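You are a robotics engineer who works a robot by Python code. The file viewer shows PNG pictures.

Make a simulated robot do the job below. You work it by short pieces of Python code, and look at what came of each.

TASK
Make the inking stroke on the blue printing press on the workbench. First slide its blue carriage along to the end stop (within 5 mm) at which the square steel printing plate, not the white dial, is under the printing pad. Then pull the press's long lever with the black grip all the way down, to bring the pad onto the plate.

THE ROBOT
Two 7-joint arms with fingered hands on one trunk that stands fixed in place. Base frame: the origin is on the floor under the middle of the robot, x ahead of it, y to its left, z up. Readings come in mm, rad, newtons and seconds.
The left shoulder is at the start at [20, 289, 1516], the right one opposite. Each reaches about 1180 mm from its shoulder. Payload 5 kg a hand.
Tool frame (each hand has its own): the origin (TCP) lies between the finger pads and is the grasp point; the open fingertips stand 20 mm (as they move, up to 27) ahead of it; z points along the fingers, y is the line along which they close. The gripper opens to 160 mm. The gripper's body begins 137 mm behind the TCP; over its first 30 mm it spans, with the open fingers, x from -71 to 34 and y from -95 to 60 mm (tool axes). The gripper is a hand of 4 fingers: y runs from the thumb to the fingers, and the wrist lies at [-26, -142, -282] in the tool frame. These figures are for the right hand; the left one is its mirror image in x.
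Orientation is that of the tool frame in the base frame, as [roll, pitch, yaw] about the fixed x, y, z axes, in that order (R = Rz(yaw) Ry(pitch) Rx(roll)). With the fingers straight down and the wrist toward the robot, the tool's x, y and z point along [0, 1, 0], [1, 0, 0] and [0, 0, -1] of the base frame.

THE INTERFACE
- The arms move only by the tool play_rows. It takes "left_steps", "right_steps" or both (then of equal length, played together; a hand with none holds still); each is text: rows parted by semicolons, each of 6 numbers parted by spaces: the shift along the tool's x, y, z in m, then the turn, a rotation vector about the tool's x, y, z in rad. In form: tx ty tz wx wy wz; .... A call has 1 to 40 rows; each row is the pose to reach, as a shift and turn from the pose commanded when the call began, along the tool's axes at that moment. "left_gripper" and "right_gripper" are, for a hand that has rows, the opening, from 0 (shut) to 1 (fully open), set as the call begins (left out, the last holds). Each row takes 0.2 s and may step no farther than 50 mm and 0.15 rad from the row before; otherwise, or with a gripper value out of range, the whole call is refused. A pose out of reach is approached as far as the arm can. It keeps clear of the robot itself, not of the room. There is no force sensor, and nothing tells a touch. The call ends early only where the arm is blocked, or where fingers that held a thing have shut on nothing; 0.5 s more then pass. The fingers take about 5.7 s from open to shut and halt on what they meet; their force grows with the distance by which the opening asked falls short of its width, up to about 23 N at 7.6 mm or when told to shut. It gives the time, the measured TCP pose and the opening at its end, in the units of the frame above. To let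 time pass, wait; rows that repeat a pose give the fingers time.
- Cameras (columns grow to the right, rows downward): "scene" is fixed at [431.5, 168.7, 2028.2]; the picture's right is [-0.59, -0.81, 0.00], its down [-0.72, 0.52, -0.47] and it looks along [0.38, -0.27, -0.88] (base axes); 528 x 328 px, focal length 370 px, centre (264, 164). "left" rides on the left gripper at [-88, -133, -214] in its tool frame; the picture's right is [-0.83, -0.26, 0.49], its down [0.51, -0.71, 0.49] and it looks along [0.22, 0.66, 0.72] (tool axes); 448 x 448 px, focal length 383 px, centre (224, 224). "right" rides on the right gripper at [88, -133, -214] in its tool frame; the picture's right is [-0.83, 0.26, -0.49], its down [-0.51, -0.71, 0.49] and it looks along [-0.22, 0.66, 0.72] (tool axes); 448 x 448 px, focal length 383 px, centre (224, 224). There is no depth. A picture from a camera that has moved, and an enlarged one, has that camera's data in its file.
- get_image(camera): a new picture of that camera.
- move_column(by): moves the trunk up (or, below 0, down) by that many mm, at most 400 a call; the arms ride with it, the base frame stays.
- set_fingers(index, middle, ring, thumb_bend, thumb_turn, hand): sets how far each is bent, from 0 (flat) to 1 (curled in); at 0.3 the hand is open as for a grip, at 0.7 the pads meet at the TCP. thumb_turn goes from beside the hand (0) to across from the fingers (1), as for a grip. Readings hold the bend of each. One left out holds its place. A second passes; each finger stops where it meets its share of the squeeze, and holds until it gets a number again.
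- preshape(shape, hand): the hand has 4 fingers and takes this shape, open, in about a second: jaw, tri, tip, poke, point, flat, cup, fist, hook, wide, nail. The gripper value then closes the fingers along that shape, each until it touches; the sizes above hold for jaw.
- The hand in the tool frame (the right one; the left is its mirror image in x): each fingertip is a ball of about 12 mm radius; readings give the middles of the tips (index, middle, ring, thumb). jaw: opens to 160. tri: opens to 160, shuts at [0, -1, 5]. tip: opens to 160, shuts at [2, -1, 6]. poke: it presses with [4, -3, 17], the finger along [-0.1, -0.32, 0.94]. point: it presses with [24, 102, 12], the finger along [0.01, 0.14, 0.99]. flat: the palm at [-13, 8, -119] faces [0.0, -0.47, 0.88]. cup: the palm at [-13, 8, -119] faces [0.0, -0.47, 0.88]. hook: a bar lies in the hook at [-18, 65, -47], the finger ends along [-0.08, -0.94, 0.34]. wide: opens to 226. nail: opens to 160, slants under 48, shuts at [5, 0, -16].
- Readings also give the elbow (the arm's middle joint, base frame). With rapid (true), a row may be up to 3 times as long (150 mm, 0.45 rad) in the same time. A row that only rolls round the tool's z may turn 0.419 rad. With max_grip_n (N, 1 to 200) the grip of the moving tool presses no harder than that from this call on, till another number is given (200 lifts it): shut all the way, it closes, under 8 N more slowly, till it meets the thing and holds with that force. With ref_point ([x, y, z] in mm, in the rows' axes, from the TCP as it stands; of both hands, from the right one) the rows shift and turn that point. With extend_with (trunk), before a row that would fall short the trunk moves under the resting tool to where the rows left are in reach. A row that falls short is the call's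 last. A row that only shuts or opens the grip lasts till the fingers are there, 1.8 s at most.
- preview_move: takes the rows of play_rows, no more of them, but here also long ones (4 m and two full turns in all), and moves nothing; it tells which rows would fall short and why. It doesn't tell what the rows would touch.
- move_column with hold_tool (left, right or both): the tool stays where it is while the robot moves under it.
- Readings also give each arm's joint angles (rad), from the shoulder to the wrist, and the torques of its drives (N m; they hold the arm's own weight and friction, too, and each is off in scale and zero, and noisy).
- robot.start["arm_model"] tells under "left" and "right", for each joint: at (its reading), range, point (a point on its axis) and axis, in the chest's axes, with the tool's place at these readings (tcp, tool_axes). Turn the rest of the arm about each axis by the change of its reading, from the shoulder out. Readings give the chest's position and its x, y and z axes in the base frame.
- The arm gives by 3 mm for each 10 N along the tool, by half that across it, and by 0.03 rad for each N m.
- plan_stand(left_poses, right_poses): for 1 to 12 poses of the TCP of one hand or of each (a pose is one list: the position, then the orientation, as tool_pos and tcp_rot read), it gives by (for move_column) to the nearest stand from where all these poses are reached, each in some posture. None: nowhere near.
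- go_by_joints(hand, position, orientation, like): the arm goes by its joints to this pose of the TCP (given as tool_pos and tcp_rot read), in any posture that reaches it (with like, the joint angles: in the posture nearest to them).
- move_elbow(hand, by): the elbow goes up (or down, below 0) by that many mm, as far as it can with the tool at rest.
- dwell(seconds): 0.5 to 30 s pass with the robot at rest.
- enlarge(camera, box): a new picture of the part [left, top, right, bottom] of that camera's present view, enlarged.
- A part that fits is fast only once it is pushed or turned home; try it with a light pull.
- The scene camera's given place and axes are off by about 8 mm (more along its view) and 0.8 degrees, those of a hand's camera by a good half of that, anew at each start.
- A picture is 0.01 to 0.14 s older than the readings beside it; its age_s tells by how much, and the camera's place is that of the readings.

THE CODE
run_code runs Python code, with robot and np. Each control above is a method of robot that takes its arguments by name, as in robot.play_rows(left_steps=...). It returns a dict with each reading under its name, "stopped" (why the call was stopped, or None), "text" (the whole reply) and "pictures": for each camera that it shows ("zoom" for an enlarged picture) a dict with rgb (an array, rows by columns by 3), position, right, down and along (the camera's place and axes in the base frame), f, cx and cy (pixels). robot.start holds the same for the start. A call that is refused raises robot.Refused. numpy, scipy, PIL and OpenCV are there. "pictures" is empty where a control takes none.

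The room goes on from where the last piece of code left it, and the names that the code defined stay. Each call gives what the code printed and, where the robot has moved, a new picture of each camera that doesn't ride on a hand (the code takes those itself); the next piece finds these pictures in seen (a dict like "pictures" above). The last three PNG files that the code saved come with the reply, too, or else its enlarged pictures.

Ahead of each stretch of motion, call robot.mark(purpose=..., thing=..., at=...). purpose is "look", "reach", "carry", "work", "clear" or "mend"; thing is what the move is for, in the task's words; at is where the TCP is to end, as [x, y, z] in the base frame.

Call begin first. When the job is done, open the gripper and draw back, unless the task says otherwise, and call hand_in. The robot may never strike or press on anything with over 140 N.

Request:
begin()

```text
The code runs in /workdir/runs/start0.
time: 0.0
left_tool_pos: [738.1, 395.3, 1458.4]
left_tcp_rot: [-3.141, 0.002, 1.57]
left_grip_width: 159.5
left_shape: jaw
left_bend: [0.3, 0.3, 0.3, 0.3, 0.97]
left_fingertips: [[-11.5, 90.5, 5.3], [18.7, 92.3, 6.5], [47.9, 92.7, -0.3], [-0.3, -92.5, 3.2]]
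left_joint angles: [2.777, 0.171, -0.131, 1.689, 0.054, -0.428, -0.264]
left_joint torques: [39.12, -9.51, -0.24, -25.21, 1.26, 3.44, 0.2]
left_elbow: [208.6, 369.2, 1916.8]
right_tool_pos: [669.8, -254.8, 1386.9]
right_tcp_rot: [-3.138, 0.002, 1.571]
right_grip_width: 159.6
right_shape: jaw
right_bend: [0.3, 0.3, 0.3, 0.3, 0.97]
right_fingertips: [[11.7, 90.3, 4.8], [-18.7, 91.5, 6.3], [-48.1, 93.3, -0.6], [-0.1, -93.4, 3.3]]
right_joint angles: [2.829, -0.014, 0.003, 2.011, 0.035, -0.168, -0.021]
right_joint torques: [33.97, 0.03, 0.13, -23.08, 0.44, 4.17, -0.22]
right_elbow: [192.0, -281.7, 1930.2]
trunk travel left (down, up): [-517.0, 173.0]
chest position: [10.1, 2.5, 1514.5]
chest axes: [[1.0, 0.0004, -0.007], [-0.0004, 1.0, -0.0009], [0.007, 0.0009, 1.0]]
at 0 s; pictures: scene
```

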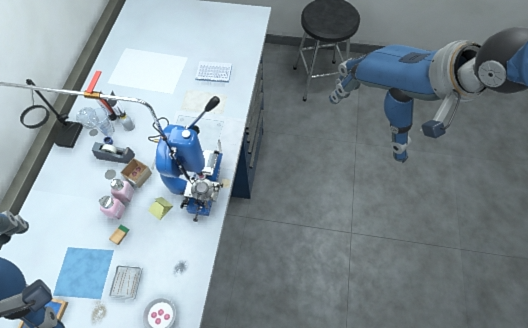

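```python
from PIL import Image
import json
print({k:v for k,v in robot.start.items() if k not in ('pictures','text')})
def save(p,name):
    Image.fromarray(np.asarray(p['rgb']).astype('uint8')).save(name)
z=robot.enlarge(camera='scene',box=[130,80,260,230])
print(z['pictures'].keys())
z0=z['pictures']['zoom']; print({k:v for k,v in z0.items() if k!='rgb'}, z0['rgb'].shape)
save(z0,'z0.png')
l=robot.get_image(camera='left')['pictures']['left']; save(l,'l0.png')
r=robot.get_image(camera='right')['pictures']['right']; save(r,'r0.png')
for p in (l,r,robot.start['pictures']['scene']): print({k:v for k,v in p.items() if k!='rgb'})
```

```text
{'stopped': None, 'time': 0.0, 'left_tool_pos': [738.1, 395.3, 1458.4], 'left_tcp_rot': [-3.141, 0.002, 1.57], 'left_grip_width': 159.5, 'left_shape': 'jaw', 'left_bend': [0.3, 0.3, 0.3, 0.3, 0.97], 'left_fingertips': [[-11.5, 90.5, 5.3], [18.7, 92.3, 6.5], [47.9, 92.7, -0.3], [-0.3, -92.5, 3.2]], 'left_joint angles': [2.777, 0.171, -0.131, 1.689, 0.054, -0.428, -0.264], 'left_joint torques': [39.12, -9.51, -0.24, -25.21, 1.26, 3.44, 0.2], 'left_elbow': [208.6, 369.2, 1916.8], 'right_tool_pos': [669.8, -254.8, 1386.9], 'right_tcp_rot': [-3.138, 0.002, 1.571], 'right_grip_width': 159.6, 'right_shape': 'jaw', 'right_bend': [0.3, 0.3, 0.3, 0.3, 0.97], 'right_fingertips': [[11.7, 90.3, 4.8], [-18.7, 91.5, 6.3], [-48.1, 93.3, -0.6], [-0.1, -93.4, 3.3]], 'right_joint angles': [2.829, -0.014, 0.003, 2.011, 0.035, -0.168, -0.021], 'right_joint torques': [33.97, 0.03, 0.13, -23.08, 0.44, 4.17, -0.22], 'right_elbow': [192.0, -281.7, 1930.2], 'trunk travel left (down, up)': [-517.0, 173.0], 'chest position': [10.1, 2.5, 1514.5], 'chest axes': [[1.0, 0.0004, -0.007], [-0.0004, 1.0, -0.0009], [0.007, 0.0009, 1.0]], 'arm_model': {'left': {'at': [2.77664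, 0.17139, -0.13142, 1.6893, 0.05428, -0.42743, -0.26354], 'range': [[-1.15192, 2.96706], [-0.40143, 2.56563], [-2.56563, 2.56563], [0.03491, 2.51327], [-2.86234, 2.86234], [-2.00713, 2.00713], [-3.00197, 3.00197]], 'point': [[9.4, 206.9, 1.2], [9.4, 287.7, 1.3], [55.7, 310.5, 125.1], [195.7, 368.1, 401.3], [326.7, 388.8, 368.8], [571.8, 419.3, 235.6], [605.5, 419.3, 192.1]], 'axis': [[0.0, -1.0, -0.0009], [-0.9366, -0.0003, 0.3504], [-0.3452, -0.1697, -0.923], [-0.182, 0.9769, -0.1115], [-0.8734, -0.1086, 0.4747], [0.2063, -0.9655, 0.1587], [-0.612, -0.0008, 0.7908]], 'slides': [False, False, False, False, False, False, False], 'tcp': [717.9, 393.1, -44.5], 'tool_axes': [[-0.0003, 1.0, 0.0008], [0.9999, 0.0003, 0.0128], [0.0128, 0.0008, -0.9999]]}, 'right': {'at': [2.8297, -0.01414, 0.00279, 2.01132, 0.03491, -0.16685, -0.02164], 'range': [[-1.15192, 2.96706], [-0.40143, 2.56563], [-2.56563, 2.56563], [0.03491, 2.51327], [-2.86234, 2.86234], [-2.00713, 2.00713], [-3.00197, 3.00197]], 'point': [[9.4, -209.6, 0.8], [9.4, -290.4, 0.7], [49.6, -288.7, 128.7], [176.6, -284.4, 416.9], [297.2, -284.3, 352.7], [503.5, -285.1, 162.4], [537.1, -285.1, 118.9]], 'axis': [[0.0, -1.0, -0.0009], [0.9539, 0.0003, -0.3002], [0.3002, 0.0133, 0.9538], [-0.0069, 0.9999, -0.0117], [0.7348, -0.0029, -0.6782], [-0.0168, -0.9998, -0.0139], [0.612, 0.0007, -0.7908]], 'slides': [False, False, False, False, False, False, False], 'tcp': [649.5, -258.5, -117.7], 'tool_axes': [[-0.0003, 1.0, 0.0007], [0.9999, 0.0003, 0.0129], [0.0129, 0.0007, -0.9999]]}}}
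dict_keys(['zoom'])
{'position': array([ 431.5,  168.7, 2028.2]), 'right': array([-0.5865, -0.8099,  0.    ]), 'down': array([-0.7167,  0.519 , -0.4658]), 'along': array([ 0.3773, -0.2732, -0.8849]), 'f': 808.9, 'cx': 414.9, 'cy': 183.7, 'age_s': 0.104} (328, 528, 3)
{'position': array([ 606.1,  309.3, 1672.7]), 'right': array([-0.2586, -0.8347, -0.4861]), 'down': array([-0.7101,  0.5055, -0.4902]), 'along': array([ 0.6549,  0.2184, -0.7235]), 'f': 382.6, 'cx': 224.0, 'cy': 224.0, 'age_s': 0.045}
{'position': array([ 537.3, -166.5, 1602. ]), 'right': array([ 0.2598, -0.8335,  0.4876]), 'down': array([-0.7092, -0.5074, -0.4895]), 'along': array([ 0.6554, -0.2186, -0.723 ]), 'f': 382.6, 'cx': 224.0, 'cy': 224.0, 'age_s': 0.033}
{'position': array([ 431.5,  168.7, 2028.2]), 'right': array([-0.5865, -0.8099,  0.    ]), 'down': array([-0.7167,  0.519 , -0.4658]), 'along': array([ 0.3773, -0.2732, -0.8849]), 'f': 369.9, 'cx': 264.0, 'cy': 164.0, 'age_s': 0.104}
at 0 s; pictures: z0.png, l0.png, r0.png
```

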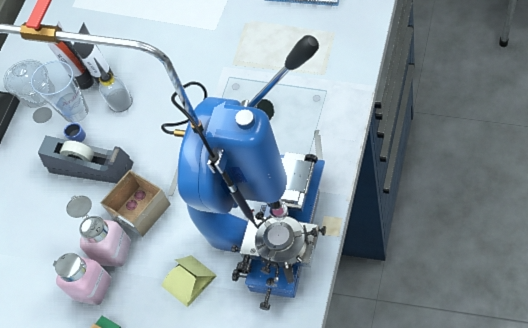

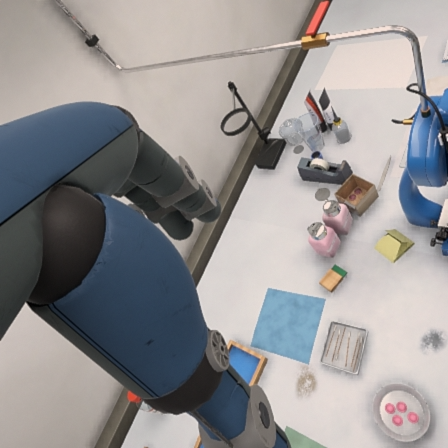

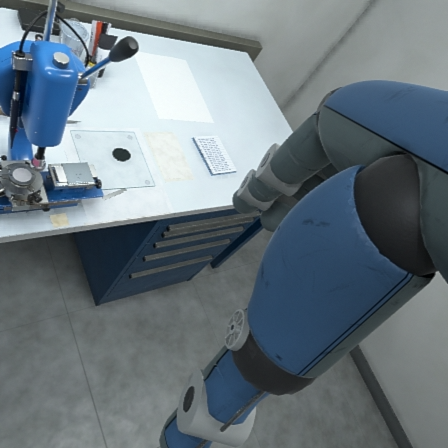

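```python
def zoom(cam,box,name,scale=1):
    z=robot.enlarge(camera=cam,box=box)['pictures']['zoom']
    im=Image.fromarray(np.asarray(z['rgb']).astype('uint8'))
    z=dict(z)
    if scale!=1:
        im=im.resize((im.width*scale,im.height*scale),Image.LANCZOS)
        z['f']=z['f']*scale; z['cx']=(z['cx'])*scale; z['cy']=(z['cy'])*scale
        z['rgb']=np.array(im)
    im.save(name)
    print(name,im.size,z['f'],z['cx'],z['cy'])
    return z
zr1=zoom('right',[0,125,112,237],'zr1.png',2)
zr2=zoom('right',[0,10,160,170],'zr2.png',2)
zs1=zoom('scene',[140,135,280,225],'zs1.png',2)
```

```text
zr1.png (896, 896) 3061.2 1792.0 792.0
zr2.png (896, 896) 2142.8 1254.4 1198.4
zs1.png (1056, 656) 2696.4 921.6 211.4
at 0 s; pictures: zr1.png, zr2.png, zs1.png
```

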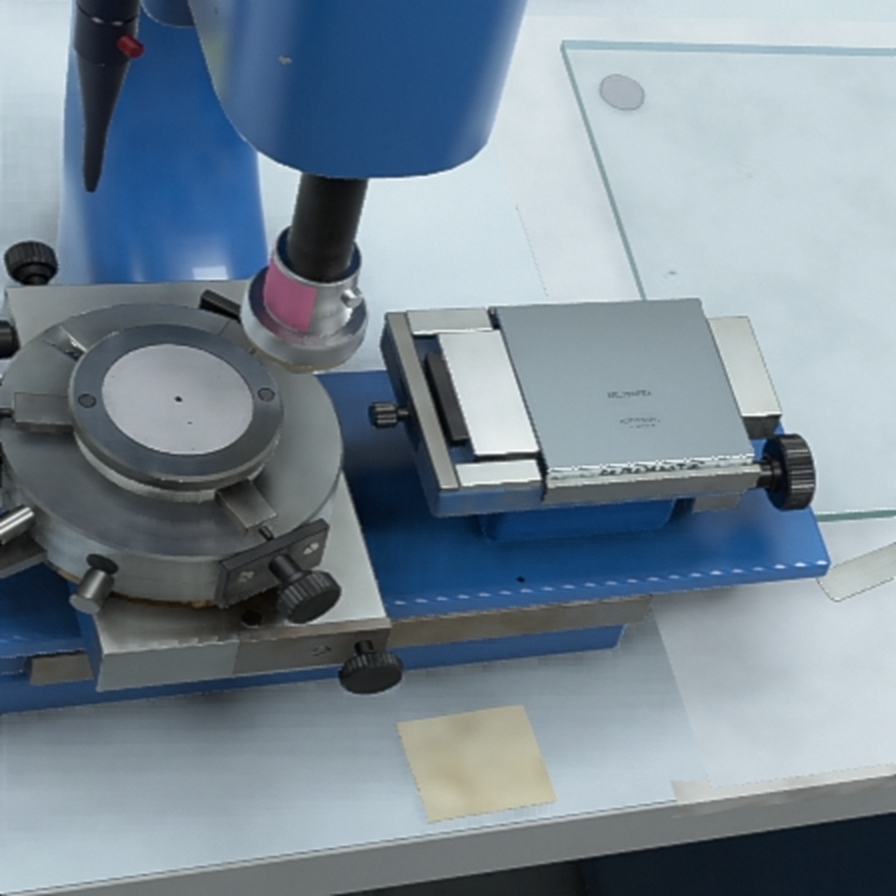

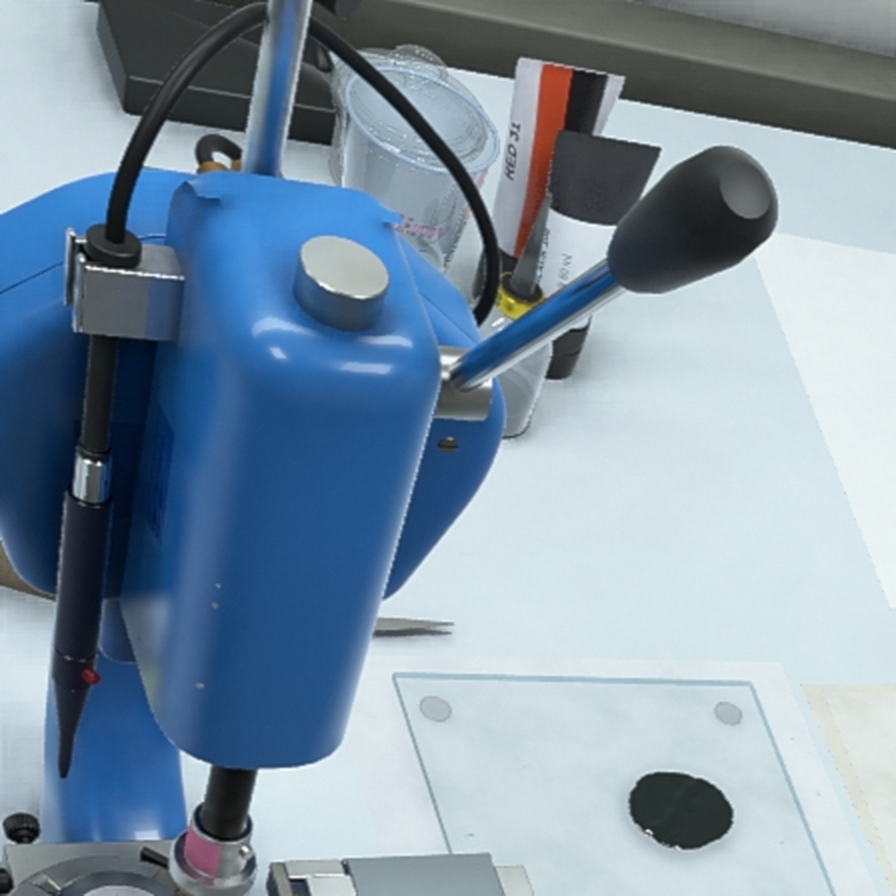

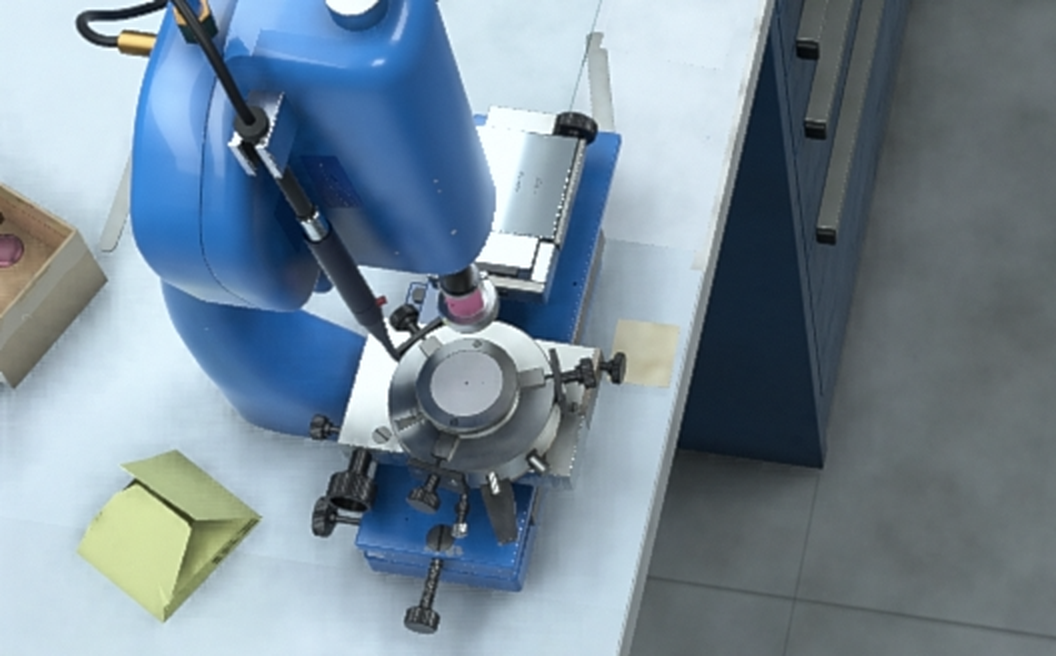

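```python
def ray(p,uv):
    d=np.array(p['along'])+(uv[0]-p['cx'])/p['f']*np.array(p['right'])+(uv[1]-p['cy'])/p['f']*np.array(p['down'])
    return np.array(p['position'],float), d/np.linalg.norm(d)
def tri(*obs):
    A=np.zeros((3,3));b=np.zeros(3);rs=[]
    for p,uv in obs:
        o,d=ray(p,uv);M=np.eye(3)-np.outer(d,d);A+=M;b+=M@o;rs.append((o,M))
    x=np.linalg.solve(A,b)
    return x.round(1),[round(float(np.linalg.norm(M@(x-o))),1) for o,M in rs]
def proj(p,X):
    v=np.array(X,float)-p['position']
    zz=v@p['along']
    return np.stack([p['cx']+p['f']*(v@p['right'])/zz,p['cy']+p['f']*(v@p['down'])/zz],-1)
def onz(p,uv,z):
    o,d=ray(p,uv);return (o+d*(z-o[2])/d[2]).round(1)
print('dial',tri((zr1,(178,399)),(zs1,(466,383))))
print('car FR',tri((zr1,(830,565)),(zs1,(620,133))))
print('tape',tri((zr1,(523,706)),(zs1,(617,320))))
print('tape',tri((zr1,(555,801)),(zs1,(680,325))))
print('tape',tri((zr1,(428,821)),(zs1,(670,388))))
print('knob',tri((zr1,(790,471)),(zs1,(575,127))))
zs2=zoom('scene',[150,85,260,165],'zs2.png',2)
zl1=zoom('left',[300,10,448,270],'zl1.png',2)
zr3=zoom('right',[60,20,150,110],'zr3.png',2)
```

```text
dial (array([954.8,  40.6, 949.2]), [14.7, 14.7])
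car FR (array([1041.8,  -93.7,  906.1]), [13.2, 13.2])
tape (array([983.1, -46.5, 859.7]), [15.3, 15.3])
tape (array([960.5, -68.2, 864.3]), [14.7, 14.7])
tape (array([937.3, -46.3, 863.3]), [15.6, 15.6])
knob (array([1045.9,  -73.7,  927.2]), [13.4, 13.4])
zs2.png (1056, 656) 3033.4 1011.8 647.8
zl1.png (896, 896) 1318.6 124.0 737.4
zr3.png (896, 896) 3809.4 1632.8 2031.0
at 0 s; pictures: zs2.png, zl1.png, zr3.png
```

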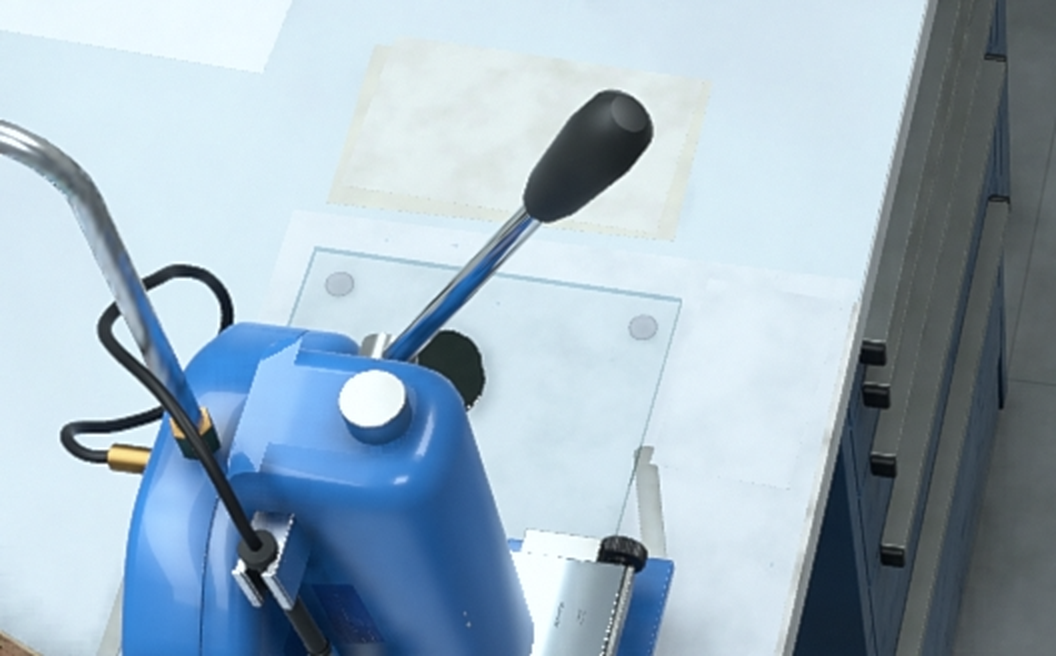

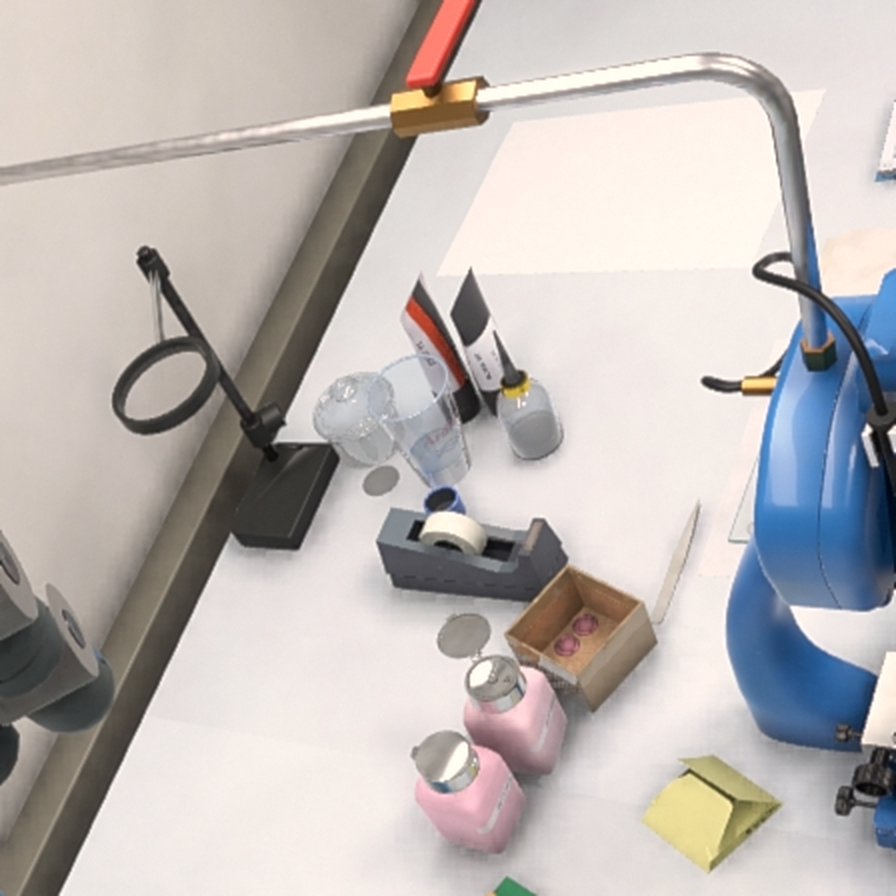

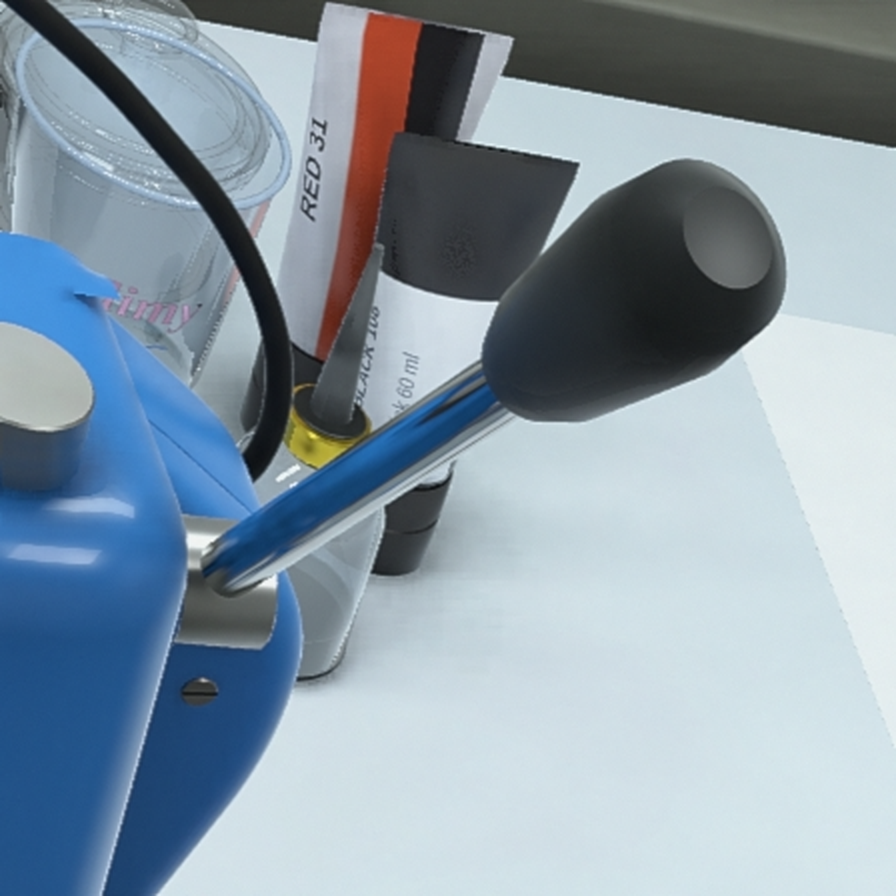

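```python
def mosaic(cam,k=4):
    base=robot.get_image(camera=cam)['pictures'][cam]
    H,W=base['rgb'].shape[:2]
    out=np.zeros((H*k,W*k,3),np.uint8)
    for i in range(k):
        for j in range(k):
            box=[j*W//k,i*H//k,(j+1)*W//k,(i+1)*H//k]
            z=robot.enlarge(camera=cam,box=box)['pictures']['zoom']
            out[i*H:(i+1)*H,j*W:(j+1)*W]=z['rgb']
    p=dict(base);p['rgb']=out;p['f']=z['f'];p['cx']=base['cx']*k;p['cy']=base['cy']*k;p['cam']=cam
    return p
S0=mosaic('scene');R0=mosaic('right');L0=mosaic('left')
print(S0['f'],R0['f'])
save(S0,'S0.png');save(R0,'R0.png');save(L0,'L0.png')
```

```text
1479.7 1530.6
at 0 s; pictures: R0.png, L0.png
```

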